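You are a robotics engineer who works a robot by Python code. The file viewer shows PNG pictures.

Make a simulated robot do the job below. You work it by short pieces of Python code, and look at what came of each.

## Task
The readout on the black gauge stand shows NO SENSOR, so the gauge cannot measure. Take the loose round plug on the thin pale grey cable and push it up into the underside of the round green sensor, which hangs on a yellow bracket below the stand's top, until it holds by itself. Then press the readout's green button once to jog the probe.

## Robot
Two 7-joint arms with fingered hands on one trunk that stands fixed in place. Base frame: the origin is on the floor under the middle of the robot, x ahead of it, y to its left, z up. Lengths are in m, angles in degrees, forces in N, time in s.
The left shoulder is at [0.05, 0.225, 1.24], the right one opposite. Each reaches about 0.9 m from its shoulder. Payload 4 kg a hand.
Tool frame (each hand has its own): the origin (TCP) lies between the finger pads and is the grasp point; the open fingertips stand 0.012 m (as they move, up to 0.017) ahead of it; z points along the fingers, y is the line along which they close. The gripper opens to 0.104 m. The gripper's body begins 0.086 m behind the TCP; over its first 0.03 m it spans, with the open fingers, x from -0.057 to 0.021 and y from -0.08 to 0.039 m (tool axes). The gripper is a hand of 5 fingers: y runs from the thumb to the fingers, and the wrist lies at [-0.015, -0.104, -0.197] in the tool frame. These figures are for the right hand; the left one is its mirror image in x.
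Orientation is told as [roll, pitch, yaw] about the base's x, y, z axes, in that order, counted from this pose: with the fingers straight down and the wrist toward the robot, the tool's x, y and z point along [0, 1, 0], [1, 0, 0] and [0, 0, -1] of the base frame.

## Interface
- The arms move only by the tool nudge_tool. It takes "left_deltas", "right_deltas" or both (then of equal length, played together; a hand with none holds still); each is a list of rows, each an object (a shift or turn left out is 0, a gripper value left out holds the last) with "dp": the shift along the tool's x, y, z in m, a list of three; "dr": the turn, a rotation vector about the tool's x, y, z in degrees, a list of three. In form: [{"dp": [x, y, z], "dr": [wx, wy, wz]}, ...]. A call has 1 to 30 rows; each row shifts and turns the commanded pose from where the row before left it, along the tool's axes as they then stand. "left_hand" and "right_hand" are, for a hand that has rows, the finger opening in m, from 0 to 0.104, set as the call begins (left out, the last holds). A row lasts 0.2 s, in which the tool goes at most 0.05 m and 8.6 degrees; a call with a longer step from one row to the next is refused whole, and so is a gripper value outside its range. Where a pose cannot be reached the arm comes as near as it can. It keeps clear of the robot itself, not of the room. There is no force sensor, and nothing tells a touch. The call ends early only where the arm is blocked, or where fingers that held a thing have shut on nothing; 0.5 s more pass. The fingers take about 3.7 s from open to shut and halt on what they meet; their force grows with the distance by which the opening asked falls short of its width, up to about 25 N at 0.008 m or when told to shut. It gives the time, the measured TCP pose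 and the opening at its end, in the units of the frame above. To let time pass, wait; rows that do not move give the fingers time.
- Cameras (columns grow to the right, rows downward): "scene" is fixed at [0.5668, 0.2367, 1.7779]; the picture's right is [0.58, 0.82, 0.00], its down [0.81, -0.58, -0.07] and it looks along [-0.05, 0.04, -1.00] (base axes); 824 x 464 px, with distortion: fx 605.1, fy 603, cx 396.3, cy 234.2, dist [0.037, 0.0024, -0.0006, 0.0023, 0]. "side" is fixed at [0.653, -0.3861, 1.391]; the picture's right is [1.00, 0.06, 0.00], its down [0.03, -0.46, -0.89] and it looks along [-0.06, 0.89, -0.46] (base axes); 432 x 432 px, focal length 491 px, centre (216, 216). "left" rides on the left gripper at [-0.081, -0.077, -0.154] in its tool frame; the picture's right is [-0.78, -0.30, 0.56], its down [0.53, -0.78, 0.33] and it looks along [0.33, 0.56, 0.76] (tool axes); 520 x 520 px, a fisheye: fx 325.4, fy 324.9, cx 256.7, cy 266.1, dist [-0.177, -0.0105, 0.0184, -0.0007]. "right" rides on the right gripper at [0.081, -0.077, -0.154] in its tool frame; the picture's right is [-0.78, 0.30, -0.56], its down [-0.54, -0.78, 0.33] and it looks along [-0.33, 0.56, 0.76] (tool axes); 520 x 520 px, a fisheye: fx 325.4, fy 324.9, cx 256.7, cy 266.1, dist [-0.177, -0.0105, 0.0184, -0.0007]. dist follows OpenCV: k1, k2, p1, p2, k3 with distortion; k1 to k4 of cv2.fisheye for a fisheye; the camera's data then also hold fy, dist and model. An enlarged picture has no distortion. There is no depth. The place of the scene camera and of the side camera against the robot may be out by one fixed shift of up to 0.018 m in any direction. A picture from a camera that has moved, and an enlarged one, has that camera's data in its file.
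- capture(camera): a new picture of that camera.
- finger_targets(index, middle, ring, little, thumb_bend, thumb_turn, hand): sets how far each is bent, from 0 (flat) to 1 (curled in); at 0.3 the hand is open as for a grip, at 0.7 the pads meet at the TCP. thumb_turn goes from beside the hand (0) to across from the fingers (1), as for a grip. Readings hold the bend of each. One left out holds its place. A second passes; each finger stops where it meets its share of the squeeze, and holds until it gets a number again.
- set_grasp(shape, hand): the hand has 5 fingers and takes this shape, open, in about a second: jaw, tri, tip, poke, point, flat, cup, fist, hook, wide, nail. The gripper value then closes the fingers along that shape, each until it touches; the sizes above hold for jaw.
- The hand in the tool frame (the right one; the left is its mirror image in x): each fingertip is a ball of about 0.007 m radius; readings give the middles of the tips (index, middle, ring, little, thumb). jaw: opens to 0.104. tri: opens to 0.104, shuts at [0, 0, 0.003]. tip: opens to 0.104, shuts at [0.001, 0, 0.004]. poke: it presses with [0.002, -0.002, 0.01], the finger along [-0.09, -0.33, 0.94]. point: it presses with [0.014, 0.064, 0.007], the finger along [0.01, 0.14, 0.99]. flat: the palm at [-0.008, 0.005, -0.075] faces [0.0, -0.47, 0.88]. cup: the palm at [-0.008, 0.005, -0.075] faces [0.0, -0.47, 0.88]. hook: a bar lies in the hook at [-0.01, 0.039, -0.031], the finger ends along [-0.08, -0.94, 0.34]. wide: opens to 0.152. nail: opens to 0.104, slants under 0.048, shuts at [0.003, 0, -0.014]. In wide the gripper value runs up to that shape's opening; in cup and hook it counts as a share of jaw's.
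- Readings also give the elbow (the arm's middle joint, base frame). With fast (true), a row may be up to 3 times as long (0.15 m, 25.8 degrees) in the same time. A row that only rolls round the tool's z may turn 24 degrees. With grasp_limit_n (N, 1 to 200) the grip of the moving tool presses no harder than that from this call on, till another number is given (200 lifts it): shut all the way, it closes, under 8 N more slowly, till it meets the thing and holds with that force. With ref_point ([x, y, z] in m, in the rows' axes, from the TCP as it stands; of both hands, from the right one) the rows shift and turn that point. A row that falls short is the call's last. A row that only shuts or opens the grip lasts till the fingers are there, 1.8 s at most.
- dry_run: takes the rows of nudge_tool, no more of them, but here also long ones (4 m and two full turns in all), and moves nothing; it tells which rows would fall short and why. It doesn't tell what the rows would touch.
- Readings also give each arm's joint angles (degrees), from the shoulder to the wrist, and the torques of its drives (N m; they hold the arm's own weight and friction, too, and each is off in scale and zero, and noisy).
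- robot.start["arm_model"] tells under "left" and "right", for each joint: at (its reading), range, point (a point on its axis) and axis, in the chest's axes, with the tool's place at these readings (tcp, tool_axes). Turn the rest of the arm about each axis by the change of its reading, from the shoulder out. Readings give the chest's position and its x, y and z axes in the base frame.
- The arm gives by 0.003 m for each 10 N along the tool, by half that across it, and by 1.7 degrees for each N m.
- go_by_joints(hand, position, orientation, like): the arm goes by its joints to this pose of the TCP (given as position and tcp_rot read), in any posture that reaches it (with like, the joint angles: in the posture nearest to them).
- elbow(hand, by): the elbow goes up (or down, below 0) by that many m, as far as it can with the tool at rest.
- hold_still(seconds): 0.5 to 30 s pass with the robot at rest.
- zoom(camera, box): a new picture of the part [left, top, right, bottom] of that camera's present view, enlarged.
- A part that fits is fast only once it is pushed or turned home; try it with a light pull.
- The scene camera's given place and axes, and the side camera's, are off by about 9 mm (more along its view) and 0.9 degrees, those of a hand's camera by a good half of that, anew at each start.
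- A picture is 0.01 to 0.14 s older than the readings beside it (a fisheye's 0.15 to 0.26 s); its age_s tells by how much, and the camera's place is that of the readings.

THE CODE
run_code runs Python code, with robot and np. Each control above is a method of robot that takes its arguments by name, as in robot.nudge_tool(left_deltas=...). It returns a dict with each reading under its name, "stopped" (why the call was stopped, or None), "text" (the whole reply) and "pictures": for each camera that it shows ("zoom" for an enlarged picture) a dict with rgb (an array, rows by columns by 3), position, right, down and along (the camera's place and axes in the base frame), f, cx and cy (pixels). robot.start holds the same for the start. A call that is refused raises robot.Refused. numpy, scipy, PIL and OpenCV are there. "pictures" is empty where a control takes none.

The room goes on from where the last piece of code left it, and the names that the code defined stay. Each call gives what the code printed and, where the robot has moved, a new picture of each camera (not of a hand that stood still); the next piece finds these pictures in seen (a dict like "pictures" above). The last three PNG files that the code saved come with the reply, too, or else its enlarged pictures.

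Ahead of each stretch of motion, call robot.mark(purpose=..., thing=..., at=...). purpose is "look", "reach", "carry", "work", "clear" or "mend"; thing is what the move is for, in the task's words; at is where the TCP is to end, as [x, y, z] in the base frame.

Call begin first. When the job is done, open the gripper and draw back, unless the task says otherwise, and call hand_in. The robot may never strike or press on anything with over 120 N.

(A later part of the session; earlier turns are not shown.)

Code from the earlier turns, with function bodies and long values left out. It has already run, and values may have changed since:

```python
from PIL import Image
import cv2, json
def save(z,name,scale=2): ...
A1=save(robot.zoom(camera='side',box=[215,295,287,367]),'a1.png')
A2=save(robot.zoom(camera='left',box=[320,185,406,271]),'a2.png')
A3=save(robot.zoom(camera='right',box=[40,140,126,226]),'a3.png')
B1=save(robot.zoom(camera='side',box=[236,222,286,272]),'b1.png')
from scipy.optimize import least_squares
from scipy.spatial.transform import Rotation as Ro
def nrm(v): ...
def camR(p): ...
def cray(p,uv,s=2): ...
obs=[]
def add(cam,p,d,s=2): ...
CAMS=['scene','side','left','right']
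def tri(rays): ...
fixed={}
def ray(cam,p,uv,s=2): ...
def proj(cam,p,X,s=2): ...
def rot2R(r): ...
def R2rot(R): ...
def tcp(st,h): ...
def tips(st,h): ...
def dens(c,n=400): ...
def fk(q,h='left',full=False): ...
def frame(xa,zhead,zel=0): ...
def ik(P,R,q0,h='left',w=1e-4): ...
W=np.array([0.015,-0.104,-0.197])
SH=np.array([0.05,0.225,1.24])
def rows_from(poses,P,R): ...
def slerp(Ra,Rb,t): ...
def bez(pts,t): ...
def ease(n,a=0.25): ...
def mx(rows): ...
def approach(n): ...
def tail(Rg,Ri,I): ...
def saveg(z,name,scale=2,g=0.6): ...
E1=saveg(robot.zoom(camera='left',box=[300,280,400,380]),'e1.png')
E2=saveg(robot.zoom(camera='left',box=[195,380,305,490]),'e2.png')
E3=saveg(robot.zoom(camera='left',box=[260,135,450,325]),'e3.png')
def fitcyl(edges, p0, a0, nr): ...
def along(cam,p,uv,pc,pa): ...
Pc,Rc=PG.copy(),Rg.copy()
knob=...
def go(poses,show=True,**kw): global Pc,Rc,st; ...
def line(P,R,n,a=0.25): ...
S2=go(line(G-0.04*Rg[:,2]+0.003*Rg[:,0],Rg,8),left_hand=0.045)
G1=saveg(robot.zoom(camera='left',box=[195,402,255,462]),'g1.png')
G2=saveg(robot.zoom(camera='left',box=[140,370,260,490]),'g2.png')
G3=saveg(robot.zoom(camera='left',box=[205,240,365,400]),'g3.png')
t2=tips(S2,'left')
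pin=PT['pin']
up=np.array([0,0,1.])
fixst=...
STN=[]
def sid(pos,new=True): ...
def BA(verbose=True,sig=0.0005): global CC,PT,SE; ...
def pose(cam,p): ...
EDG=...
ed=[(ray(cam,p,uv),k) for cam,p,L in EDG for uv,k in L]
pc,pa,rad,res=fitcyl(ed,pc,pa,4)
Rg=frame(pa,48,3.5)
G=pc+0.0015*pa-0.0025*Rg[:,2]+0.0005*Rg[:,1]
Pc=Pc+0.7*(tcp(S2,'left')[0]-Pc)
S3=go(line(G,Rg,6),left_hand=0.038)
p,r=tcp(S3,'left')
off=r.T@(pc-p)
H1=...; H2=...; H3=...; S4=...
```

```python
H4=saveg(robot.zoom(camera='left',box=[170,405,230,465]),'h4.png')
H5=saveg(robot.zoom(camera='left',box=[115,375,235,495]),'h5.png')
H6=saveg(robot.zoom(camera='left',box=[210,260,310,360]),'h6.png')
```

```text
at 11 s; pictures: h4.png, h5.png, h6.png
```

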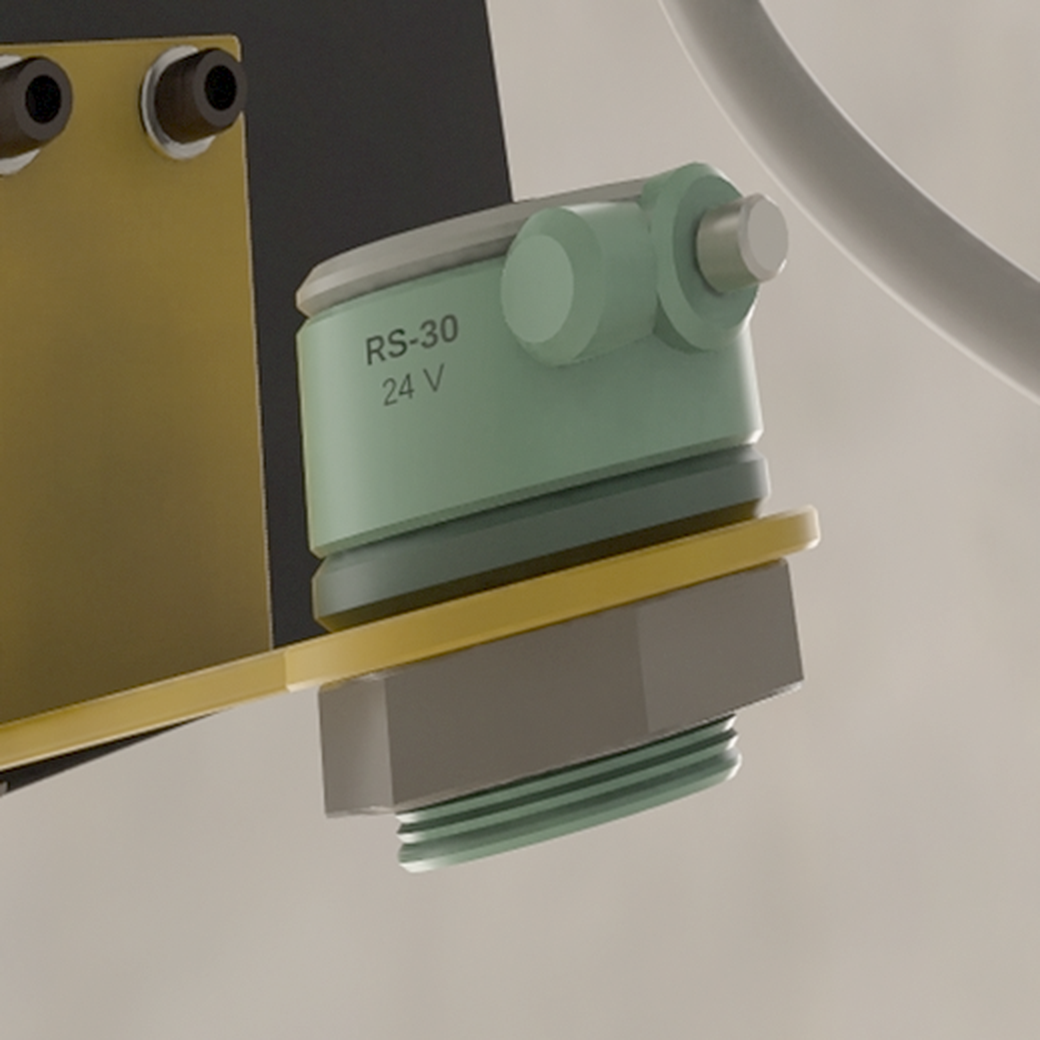

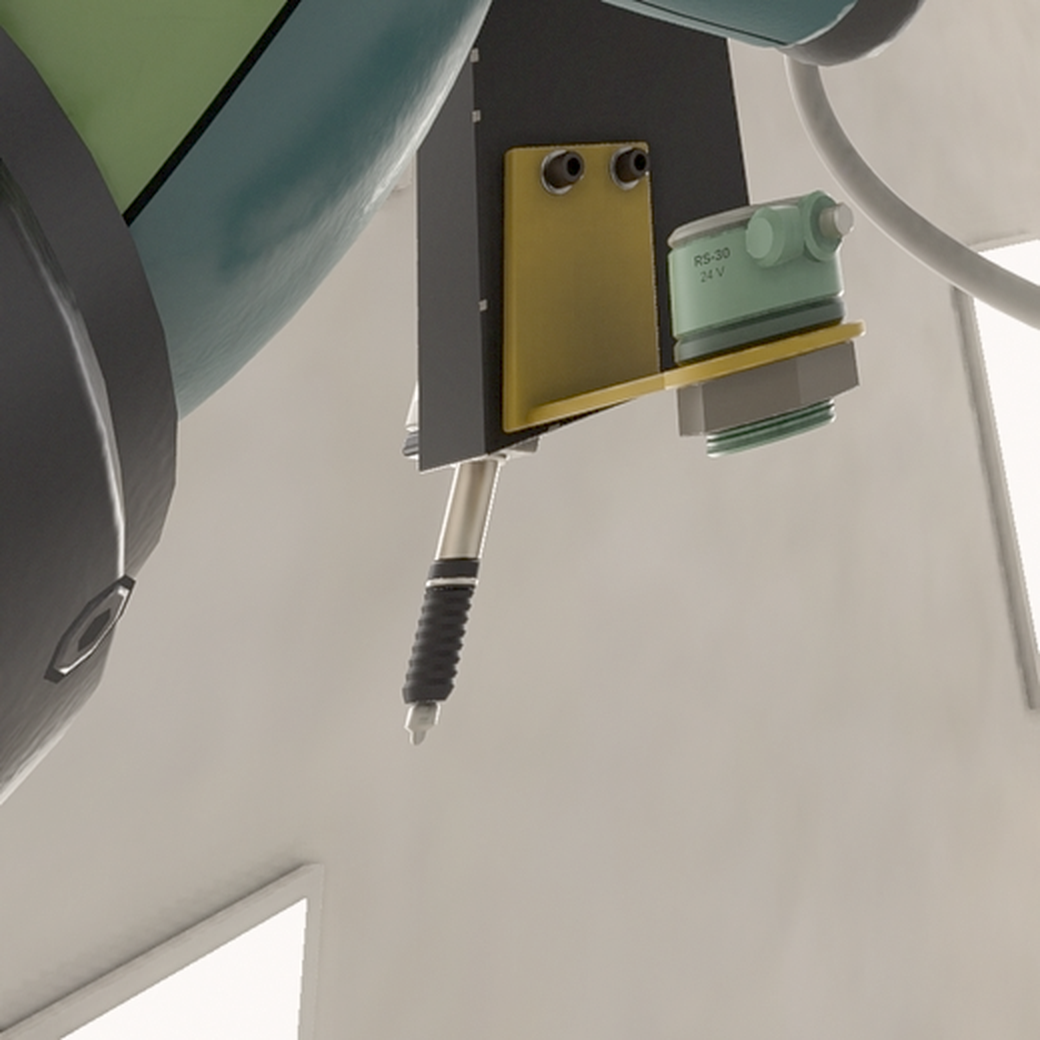

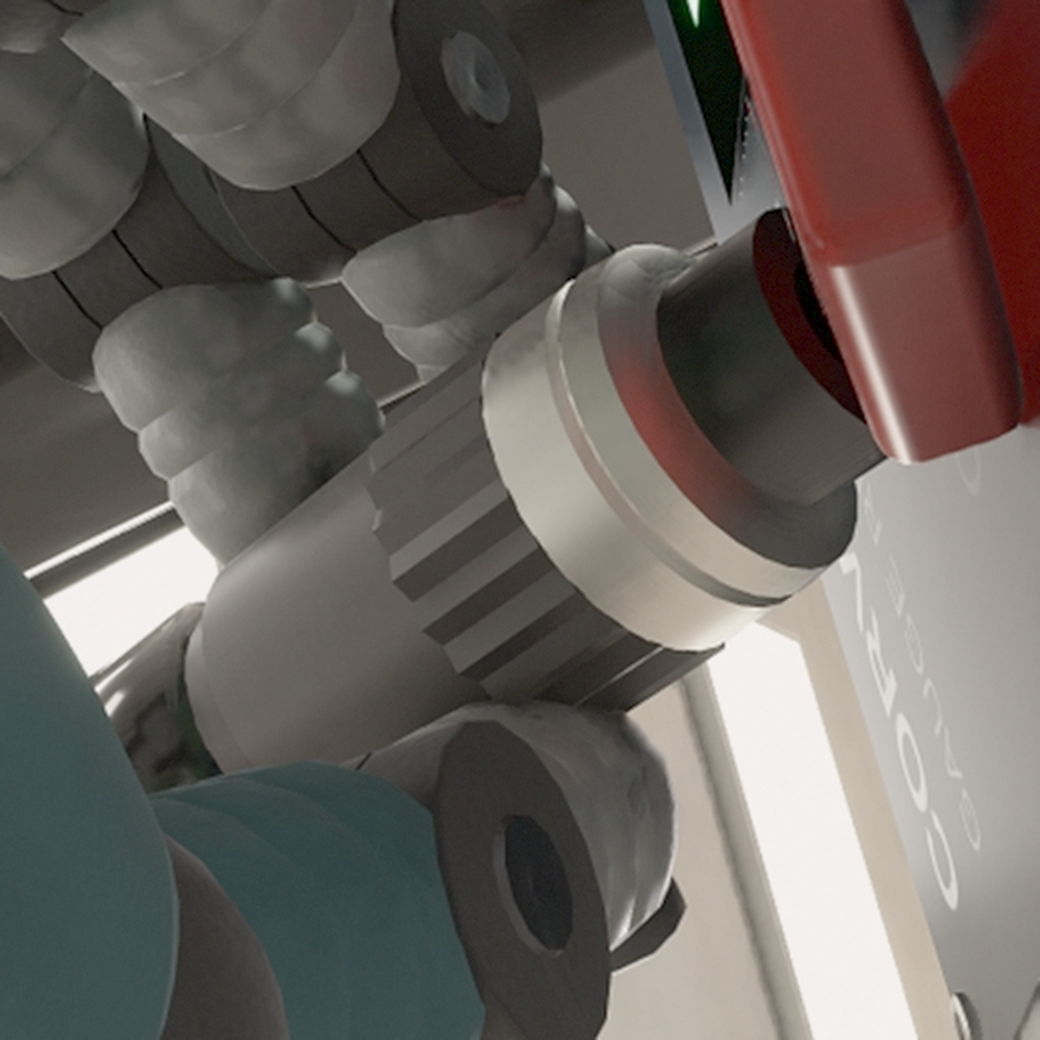

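```python
add('left',H4,dict(pin=(767,236),stub=(539,289),scr=(221,84)))
add('left',G1,dict(scr=(180,114)))
add('left',H5,dict(cFLt=(420,471),cFLb=(487,454),ptip=(416,745)))
add('left',H1,dict(BL=(946,321),TL=(773,744)))
add('left',H6,dict(dTL=(731,205)))
BA()
EDG=(('left',H6,[((228,566),3),((365,452),0),((505,331),1),((610,256),1),((725,641),1),((825,572),1),((690,267),2),((757,219),2),((822,499),2),((885,460),2)]),
     ('scene',H3,[((945,393),0),((900,394),1),((905,528),1)]))
ed=[(ray(cam,p,uv),k) for cam,p,L in EDG for uv,k in L]
RAD=[0.0098,0.0104,0.007,0.0094]
top=tri([ray('side',H2,(547,234)),ray('scene',H3,(1062,446))]);print(top)
def fitcyl2(edges,p0,a0,pts=()):
    a0=nrm(a0);u=nrm(np.cross(a0,[1,0,0]));v=np.cross(a0,u)
    def f(x):
        p=p0+x[0]*u+x[1]*v;a=nrm(a0+x[2]*u+x[3]*v)
        r=[abs((p-o)@nrm(np.cross(d,a)))-RAD[k] for (o,d),k in edges]
        for X in pts: r+=list(np.cross(X-p,a))
        return r
    s=least_squares(f,[0,0,0,0]);x=s.x
    return p0+x[0]*u+x[1]*v,nrm(a0+x[2]*u+x[3]*v),np.array(f(x))*1000
pc2,pa2,res=fitcyl2(ed,pc,pa,[top]);print(pc2,pa2,res)
p,r=tcp(S4,'left');print('in tool',r.T@(pc2-p),r.T@pa2)
print('top',(top-pc2)@pa2,'ring0',along('left',H6,(500,336),pc2,pa2),along('left',H6,(718,645),pc2,pa2),'nose tip',along('left',H6,(765,213),pc2,pa2))
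def circ(c,a,r,n=60):
    u=nrm(np.cross(a,[1,0.1,0]));v=np.cross(a,u);t=np.linspace(0,2*np.pi,n)
    return c+r*(np.outer(np.cos(t),u)+np.outer(np.sin(t),v))
def overlay(cam,p,curves,name,g=0.6):
    im=cv2.resize((255*(p['rgb']/255.)**g).astype(np.uint8),None,fx=2,fy=2,interpolation=cv2.INTER_CUBIC)
    for c in curves:
        cv2.polylines(im,[np.round((proj(cam,p,c)-.5)*16).astype(np.int32)],False,(255,255,0),1,cv2.LINE_AA,4)
    Image.fromarray(im).save(name)
s0=(top-pc2)@pa2-0.035
cur=[circ(pc2+(s+s0)*pa2,pa2,r_) for s,r_ in ((0.035,0.004),(0.0135,0.0094),(-0.002,0.0098),(-0.012,0.0104),(-0.021,0.0104),(-0.021,0.007),(-0.031,0.007))]
overlay('left',H6,cur,'o1.png');overlay('side',H2,cur,'o2.png');overlay('scene',H3,cur,'o3.png')
```

```text
scene [ 0.0079  0.0064 -0.0078] [ 0.0466 -1.0469  0.3106]
side [ 0.0069  0.0053 -0.0003] [0.2477 0.1716 0.0355]
left [0.0025 0.0039 0.0024] [-0.4102  0.0041  0.2719]
right [-0.0016  0.0022  0.0044] [-0.7504  0.2103  0.0866]
stn [0.3448 0.2561 1.3318] [-0.5433  0.2765 -0.0775] [0.0231 0.0207 0.0377]
stn [0.4417 0.0394 1.3558] [ 0.1843 -0.0825 -0.1928] [-0.0303  0.0014 -0.0369]
stn [0.454  0.2253 0.6656] [-0.0509 -0.3378  0.0795] [ 0.0053 -0.0553  0.0069]
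stn [0.5064 0.2806 0.6433] [-0.3467  0.621  -0.1327] [0.0164 0.0167 0.0087]
stn [0.5315 0.3106 0.6374] [ 0.651  -0.4489  0.3106] [ 0.0098  0.0374 -0.0086]
TL [0.7061 0.4329 0.7106] [('si', 0.5), ('sc', 0.9), ('le', 0.4), ('le', 0.8), ('le', 0.1)]
BL [0.6405 0.3612 0.6545] [('si', 0.5), ('le', 1.2), ('ri', 0.3), ('sc', 1.1), ('le', 0.2), ('le', 0.5), ('le', 0.2)]
TR [0.8625 0.2902 0.7112] [('si', 0.2), ('le', 0.8), ('ri', 0.6), ('sc', 0.7), ('le', 0.4)]
BR [0.7971 0.2182 0.655 ] [('si', 0.5), ('le', 0.8), ('ri', 0.2), ('sc', 0.4), ('le', 0.5)]
dTL [0.7446 0.388  0.7065] [('si', 1.1), ('le', 1.2), ('ri', 0.6), ('sc', 0.8), ('le', 0.5), ('le', 2.7), ('le', 0.4)]
dBL [0.727  0.3695 0.6917] [('si', 0.6), ('le', 1.1), ('ri', 1.5), ('sc', 1.5), ('le', 0.7), ('le', 2.0)]
dTR [0.8438 0.2975 0.7068] [('si', 0.2), ('le', 1.1), ('ri', 1.0), ('sc', 0.5)]
dBR [0.8269 0.2784 0.692 ] [('si', 0.2), ('le', 0.5), ('ri', 0.4), ('sc', 1.0)]
blue [0.7504 0.2983 0.6793] [('si', 1.3), ('le', 0.2), ('ri', 0.7), ('sc', 0.0), ('le', 0.8)]
green [0.7748 0.276  0.6795] [('si', 0.9), ('le', 0.1), ('ri', 0.3), ('sc', 0.1), ('le', 0.6)]
white [0.7991 0.2536 0.6797] [('si', 1.0), ('le', 1.5), ('ri', 0.5), ('sc', 0.4), ('le', 0.8)]
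O [0.6709 0.3619 0.6802] [('si', 0.4), ('le', 0.5), ('ri', 0.9), ('sc', 0.8), ('le', 0.2)]
cFLt [0.6737 0.4771 0.9411] [('sc', 1.2), ('le', 0.3), ('ri', 0.6), ('si', 0.5), ('le', 0.8), ('le', 0.9), ('le', 0.6)]
cFLb [0.6736 0.477  0.916 ] [('sc', 1.4), ('le', 1.0), ('ri', 0.7), ('si', 0.3), ('le', 1.9), ('le', 1.2), ('le', 1.0)]
ptip [0.6424 0.5211 0.9547] [('sc', 0.4), ('ri', 0.7), ('le', 0.6), ('le', 0.7), ('le', 0.3)]
ptop [0.69   0.3883 0.7495] [('sc', 4.7), ('si', 0.6), ('le', 2.5), ('ri', 0.8)]
led [0.7197 0.4743 0.8635] [('ri', 0.1), ('si', 0.1)]
h1 [0.715  0.4689 0.8488] [('ri', 0.4), ('si', 0.6)]
h2 [0.7245 0.4793 0.8489] [('ri', 0.4), ('si', 0.6)]
pin [0.7139 0.4798 0.8247] [('le', 0.6), ('si', 0.6), ('le', 0.3)]
stub [0.7034 0.4682 0.8385] [('le', 0.1), ('le', 0.1)]
scr [0.7458 0.4676 0.9053] [('le', 1.1), ('le', 1.2)]
rth None [('si', 0.4)]
lth None [('si', 0.8)]
lix None [('sc', 0.8)]
rix None [('sc', 0.7)]
th1 None [('si', 1.7), ('sc', 0.3)]
mi1 None [('si', 2.3), ('sc', 0.7)]
li1 None [('sc', 0.9)]
ix2 None [('le', 0.8)]
mi2 None [('le', 0.7)]
th2 None [('le', 2.8)]
[0.6937 0.3913 0.7479]
[0.6899 0.3834 0.7148] [0.1136 0.225  0.9677] [ 0.2601  0.2262  0.1755 -0.1154  0.0749  0.0086  0.1554  0.0284  0.1114  0.3075 -0.0348 -0.1126 -0.0573  0.2774  0.0771 -0.0505]
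in tool [-0.0006  0.0011  0.0013] [0.9829 0.0282 0.1818]
top 0.034165780888890926 ring0 -0.012367442532299076 -0.01218357465643729 nose tip -0.030181163307791362
at 11 s; pictures: o1.png, o2.png, o3.png
```

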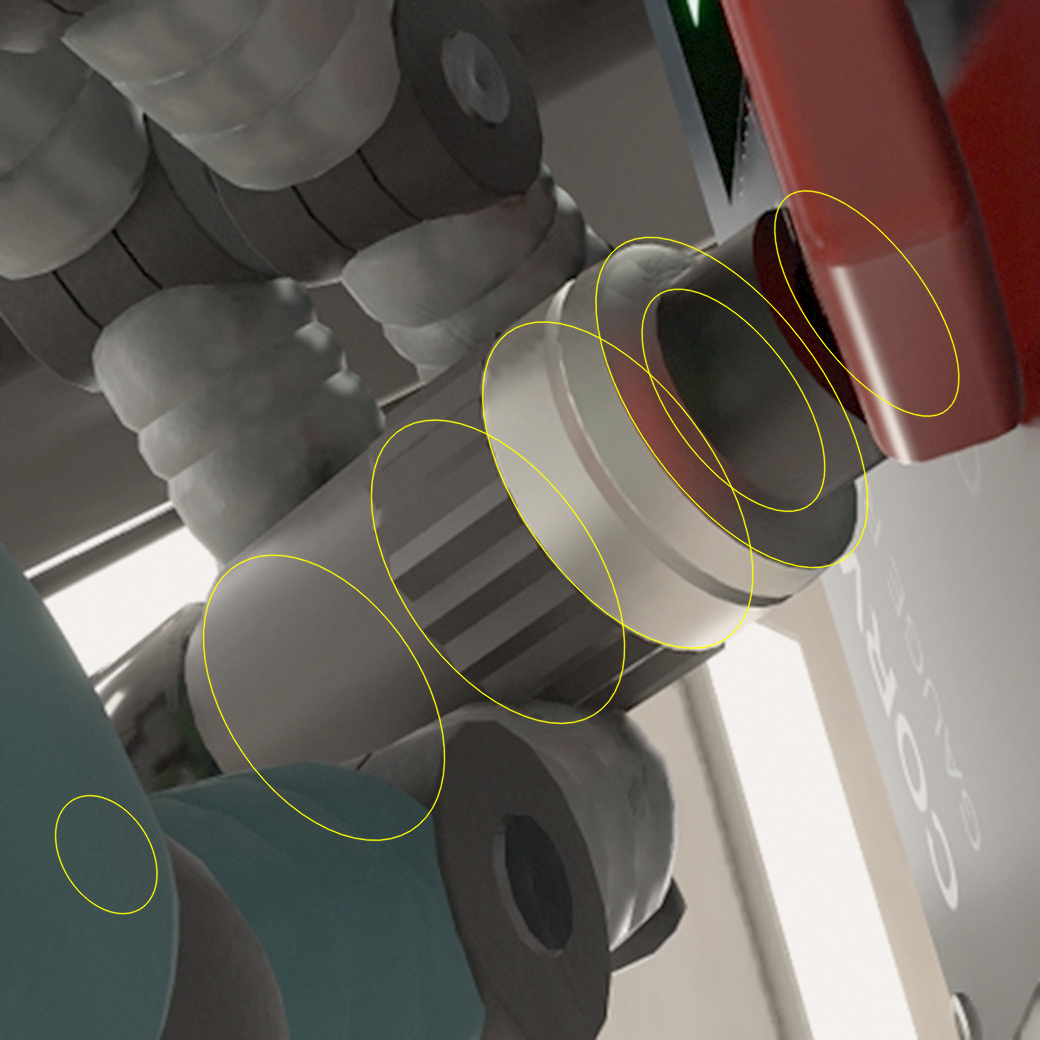

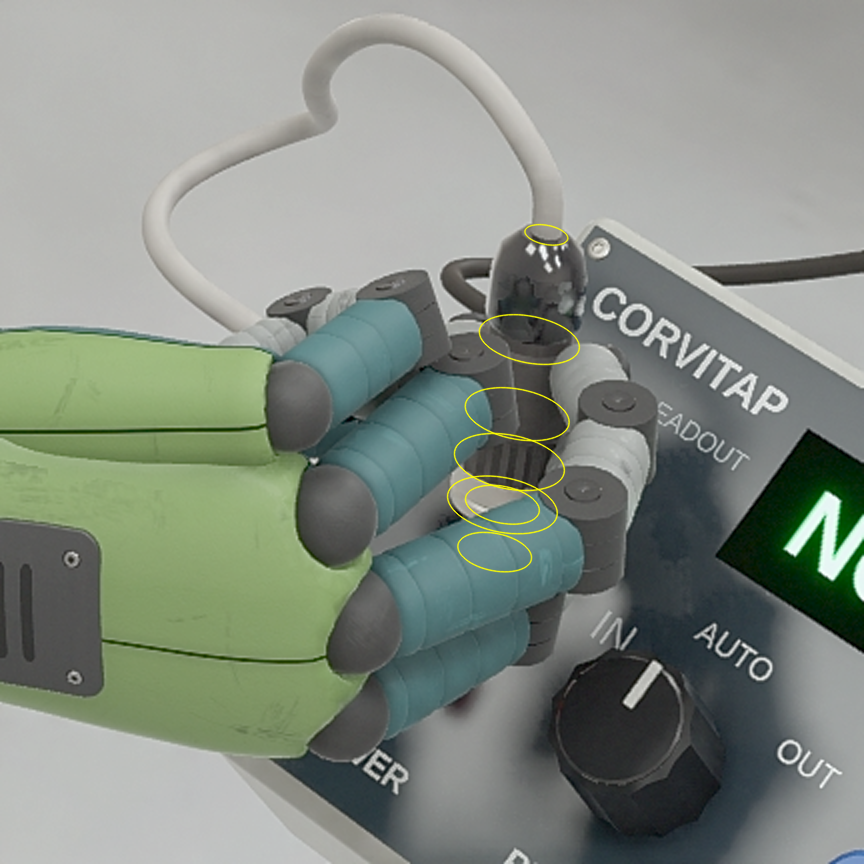

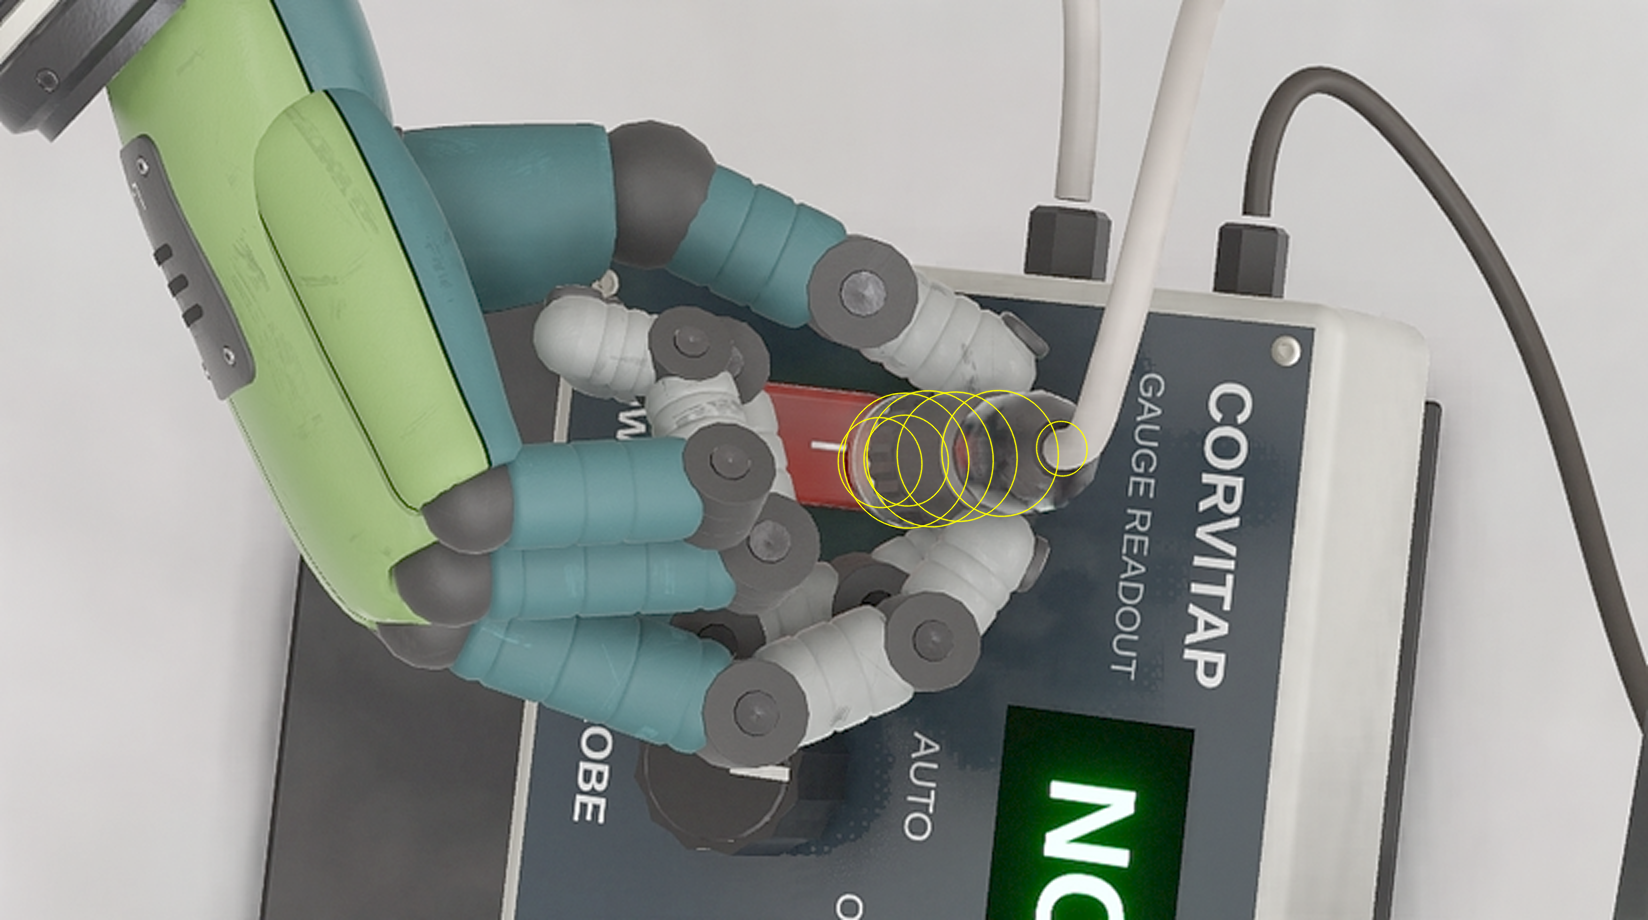

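```python
ex=nrm((PT['TR']+PT['BR']-PT['TL']-PT['BL'])*[1,1,0]);ey=np.cross(up,ex);eu=np.cos(np.pi/6)*ey+0.5*up;en=np.cross(ex,eu)
pin=PT['pin']
p,r=tcp(S4,'left');at=r.T@pa2;nt=r.T@(pc2-0.030*pa2-p);print(at,nt)
def insR(at,hd):
    R=frame([0,0,-1],hd);v=np.cross(at,[1,0,0]);return R@Ro.from_rotvec(nrm(v)*np.arcsin(np.linalg.norm(v))).as_matrix()
HS=np.array([(-.009,.013,.004,.008),(.009,.013,.004,.008),(-.01,.028,-.008,.01),(.01,.028,-.008,.01),(-.012,.036,-.03,.011),(.008,.04,-.032,.011),(-.013,.025,-.07,.012),(.008,.028,-.075,.012),(.028,.02,-.078,.012),(.027,.015,-.032,.011),(.046,.012,-.08,.012),(.042,.005,-.045,.011),(0,-.015,.003,.009),(0,-.026,-.017,.012),(-.003,-.042,-.048,.014),(-.005,-.04,-.08,.02),(.015,-.02,-.1,.04),(.015,-.06,-.14,.04),(.015,-.104,-.197,.045),(-.085,-.085,-.165,.03)])
Bs=np.c_[ex,ey,up];Br=np.c_[ex,eu,en];fc=(PT['TL']+PT['BR']+PT['TR']+PT['BL'])/4
BOX=dict(sensor=(pin,Bs,[-0.045,-0.025,0.005],[0.01,0.025,0.09]),plate=(PT['cFLb'],Bs,[0,0,0],[0.2,0.12,0.06]),probe=(PT['ptip'],Bs,[-0.035,-0.015,-0.01],[0.06,0.025,0.01]),readout=(fc,Br,[-0.112,-0.062,-0.055],[0.112,0.062,0.0]),knob=(knob,Br,[-.014,-.014,-.02],[.014,.014,0]),switch=(PT['O'],Br,[-.01,-.008,-.02],[.01,.02,0.002]))
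def clear(poses,HS=HS):
    out={}
    for n,(o,B,lo,hi) in BOX.items():
        d=[]
        for P,R in poses:
            X=(P+HS[:,:3]@R.T-o)@B;d.append(np.min(np.linalg.norm(X-np.clip(X,lo,hi),axis=1)-HS[:,3]))
        out[n]=np.round(np.array(d)*1000).astype(int)
    for k,v in out.items(): print(k,v)
Ri=insR(at,-8);print(Ri@at)
PI=pin-0.015*up-Ri@nt;print(PI,np.linalg.norm(PI+Ri@W-SH))
Rm=rot2R([0,-50,20])
rv=Ro.from_matrix(Rc.T@Ri).as_rotvec();print(np.degrees(rv),np.degrees(np.linalg.norm(rv)))
if rv[2]>0: rv=rv*(1-2*np.pi/np.linalg.norm(rv))
n=30
tr_=np.r_[0,0,ease(28,0.13)]
tp=ease(n,0.08)
from scipy.interpolate import PchipInterpolator
sp=PchipInterpolator([0,0.13,0.4,0.75,1],[Pc,Pc+0.028*nrm(up+0.1*ey),[0.677,0.40,0.772],[0.677,0.44,0.777],PI])
flip=[(sp(a),Rc@Ro.from_rotvec(rv*b).as_matrix()) for a,b in zip(tp,tr_)]
print(mx(rows_from(flip,Pc,Rc)),flip[15][1])
clear(flip)
clear(flip,np.array([list(nt+0.005*at)+[.007],list(nt+0.06*at)+[.009]]))
print(robot.dry_run(left_deltas=rows_from(flip,Pc,Rc))['text'])
```

```text
[0.9829 0.0282 0.1818] [-0.0301  0.0003 -0.0041]
[-0.  0. -1.]
[0.7123 0.4789 0.7794] 0.654328995777163
[  14.1397  -78.5947 -150.1786] 170.0901679776217
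(30, np.float64(0.009424510281191378), np.float64(6.972164543226852)) [[-0.4151  0.4889  0.7672]
 [ 0.9096  0.2407  0.3388]
 [-0.019   0.8385 -0.5446]]
sensor [120 115 108 102  96  90  84  78  73  67  61  55  50  45  40  36  33  28  23  19  16  14  10   7   8  13  17  20  22  23]
plate [173 168 160 152 145 138 132 127 123 118 112 106 101  97  93  91  89  88  88  87  86  87  88  90  92  96 100 104 106 103]
probe [207 202 194 186 178 169 161 154 148 143 138 134 131 128 123 119 116 115 115 112 111 110 110 111 113 117 121 110 102  99]
readout [14 19 26 33 38 43 46 49 52 54 55 56 55 55 54 54 53 53 53 53 53 53 53 53 53 53 55 58 60 60]
knob [  8  12  21  29  37  46  55  62  69  74  80  83  84  85  86  88  90  92  94  97 100 104 107 110 113 116 120 124 127 128]
switch [ 16  21  28  36  41  44  48  52  55  58  60  62  62  63  64  65  66  68  70  72  75  78  81  84  88  92  97 102 105 105]
sensor [97 93 86 80 74 69 64 60 57 55 54 54 54 55 55 57 58 60 61 55 49 43 37 30 24 20 19 18 18 18]
plate [168 162 154 147 141 137 134 131 129 128 128 129 131 133 135 138 138 134 130 125 121 117 114 110 108 106 105 105 104 104]
probe [205 200 192 185 179 174 169 164 161 159 158 158 160 161 164 166 168 169 163 158 153 149 145 141 138 137 135 135 135 134]
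readout [ 5 10 17 23 29 35 41 47 53 58 63 66 66 63 61 58 56 54 52 50 49 47 46 43 41 39 39 42 44 45]
knob [ 28  29  30  32  34  38  42  47  53  59  64  69  73  77  81  86  92  97 103 109 115 121 125 125 126 127 128 131 134 135]
switch [ -1   3  10  18  24  30  36  42  48  54  59  63  67  71  75  79  83  88  92  92  93  93  94  95  96  99 102 107 111 112]
every row is in reach
left fingertips at the last pose, as now bent (base frame): [[0.72, 0.493, 0.787], [0.717, 0.494, 0.769], [0.648, 0.482, 0.766], [0.64, 0.482, 0.756], [0.713, 0.466, 0.779]]
at 11 s; pictures: scene, side
```

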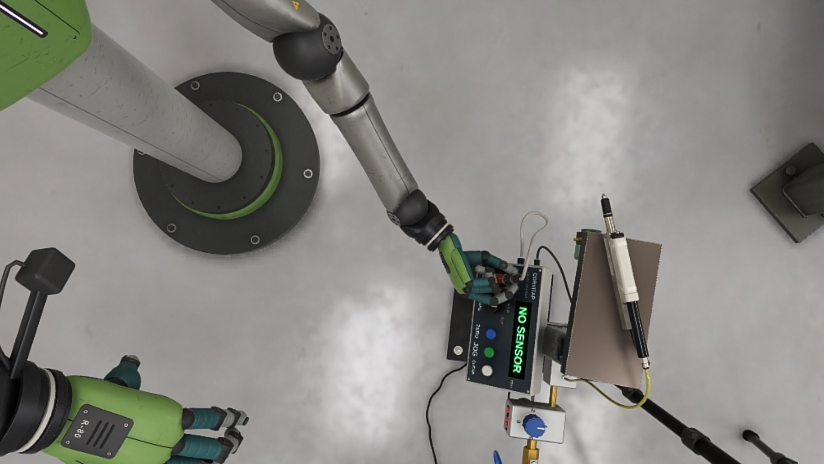

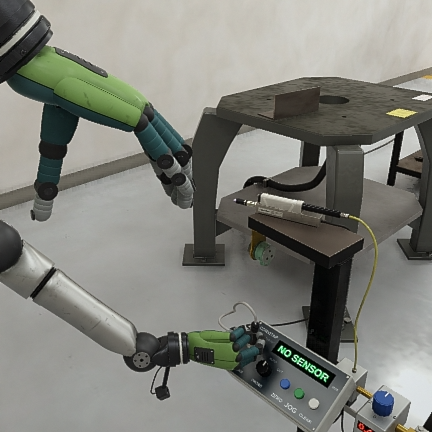

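```python
Ri=insR(at,-10);PI=pin-0.016*up-Ri@nt
rv=Ro.from_matrix(Rc.T@Ri).as_rotvec()
if rv[2]>0: rv=rv*(1-2*np.pi/np.linalg.norm(rv))
tr_=np.r_[0,0,ease(27,0.12),1]
sp=PchipInterpolator([0,0.13,0.4,0.75,1],[Pc,Pc+0.026*nrm(up+0.15*ey),[0.679,0.398,0.760],[0.676,0.434,0.766],PI])
flip=[(sp(a),Rc@Ro.from_rotvec(rv*b).as_matrix()) for a,b in zip(tp,tr_)]
print(mx(rows_from(flip,Pc,Rc)));clear(flip)
robot.mark(purpose='carry',thing='the loose round plug',at=[float(v) for v in PI])
S5=go(flip)
J1=saveg(robot.zoom(camera='left',box=[205,225,365,385]),'j1.png')
J2=saveg(robot.zoom(camera='side',box=[225,240,305,320]),'j2.png',g=0.7)
J3=saveg(robot.zoom(camera='right',box=[55,105,125,175]),'j3.png',g=0.7)
```

```text
(30, np.float64(0.010699631972707128), np.float64(7.145665908404369))
sensor [120 115 108 102  97  92  87  82  78  72  66  61  56  52  47  42  38  34  31  29  27  23  20  19  20  23  25  25  25  24]
plate [173 168 160 152 146 140 135 131 129 125 119 114 110 106 104 102 101 102 101 100  99  99 100 101 103 106 108 109 105 103]
probe [207 202 194 186 178 171 164 159 154 149 144 141 139 138 134 131 129 127 126 124 123 122 122 123 125 127 120 107 100  97]
readout [14 19 25 31 36 38 40 42 43 44 45 45 45 45 45 45 45 45 45 45 46 47 47 47 47 48 51 55 59 59]
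knob [  8  12  20  28  36  43  50  56  61  65  69  73  74  74  76  77  79  81  83  86  89  93  97 102 106 111 117 123 127 128]
switch [ 16  21  28  35  38  40  42  44  46  47  49  49  50  51  52  53  54  56  58  61  63  67  71  75  80  86  93 101 105 106]
(30, np.float64(0.010699631972707128), np.float64(7.145665908404369)) stopped None pos [0.7128 0.4811 0.7789] err mm [0.5091 2.1689 0.4708] rot err [ 0.2665  0.2801 -0.1565] open 0.0138
[29.0, 26.0, -27.5, 37.8, 91.1, 27.2, 40.1] [13.49, 6.82, 3.34, 5.03, -0.3, 0.73, -0.08] [[-0.0058, 0.0123, 0.0035], [0.0099, 0.0133, 0.0031], [0.0252, -0.0046, -0.066], [0.0371, -0.0057, -0.0699], [0.001, -0.0158, 0.0033]]
at 18 s; pictures: scene, left, side, j1.png, j2.png, j3.png
```

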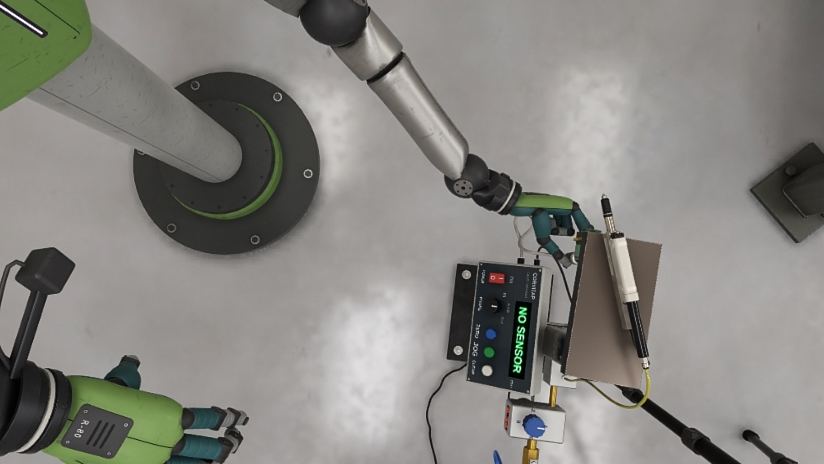

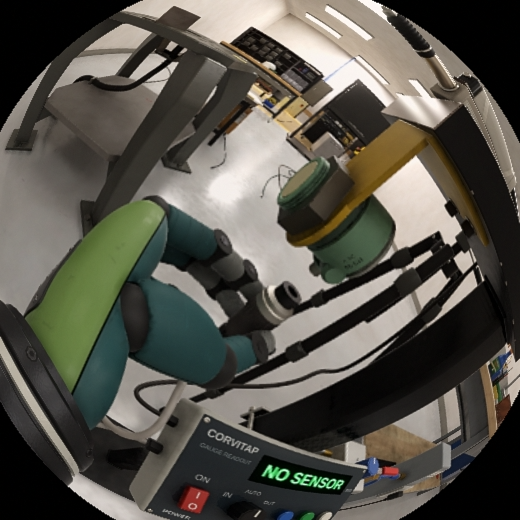

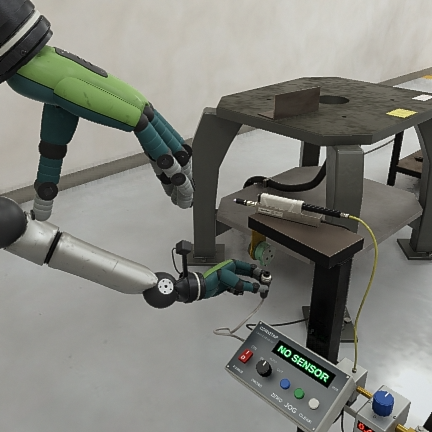

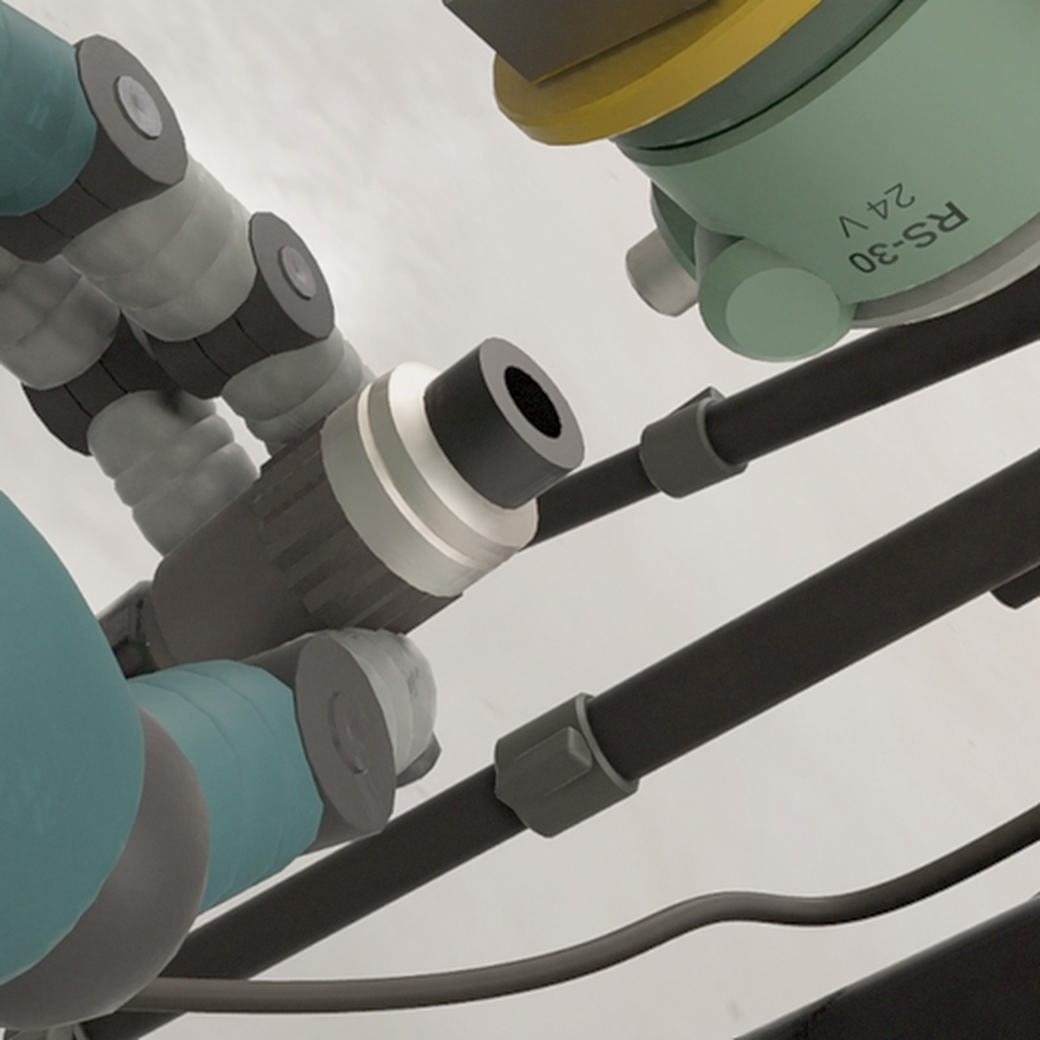

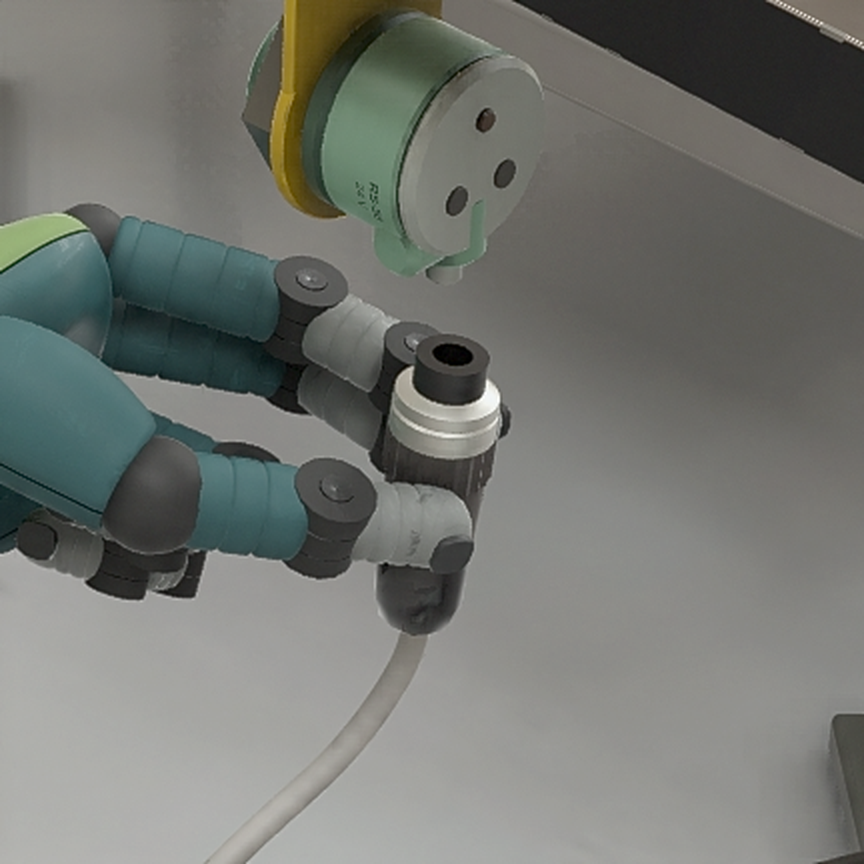

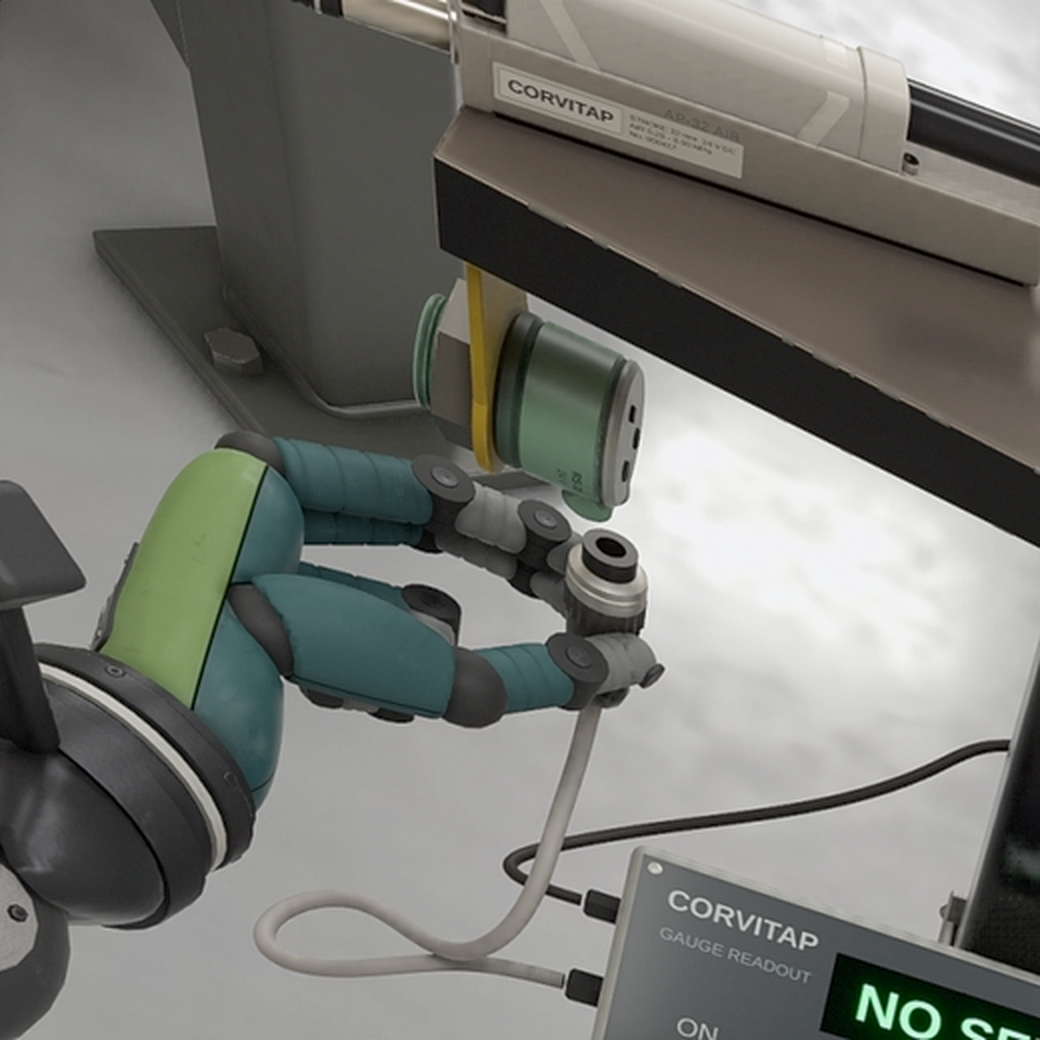

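```python
K1=saveg(robot.zoom(camera='left',box=[250,245,340,335]),'k1.png')
K2=saveg(robot.zoom(camera='side',box=[243,255,291,303]),'k2.png',g=0.6)
K3=saveg(robot.zoom(camera='left',box=[170,370,320,520]),'k3.png')
```

```text
at 18 s; pictures: k1.png, k2.png, k3.png
```

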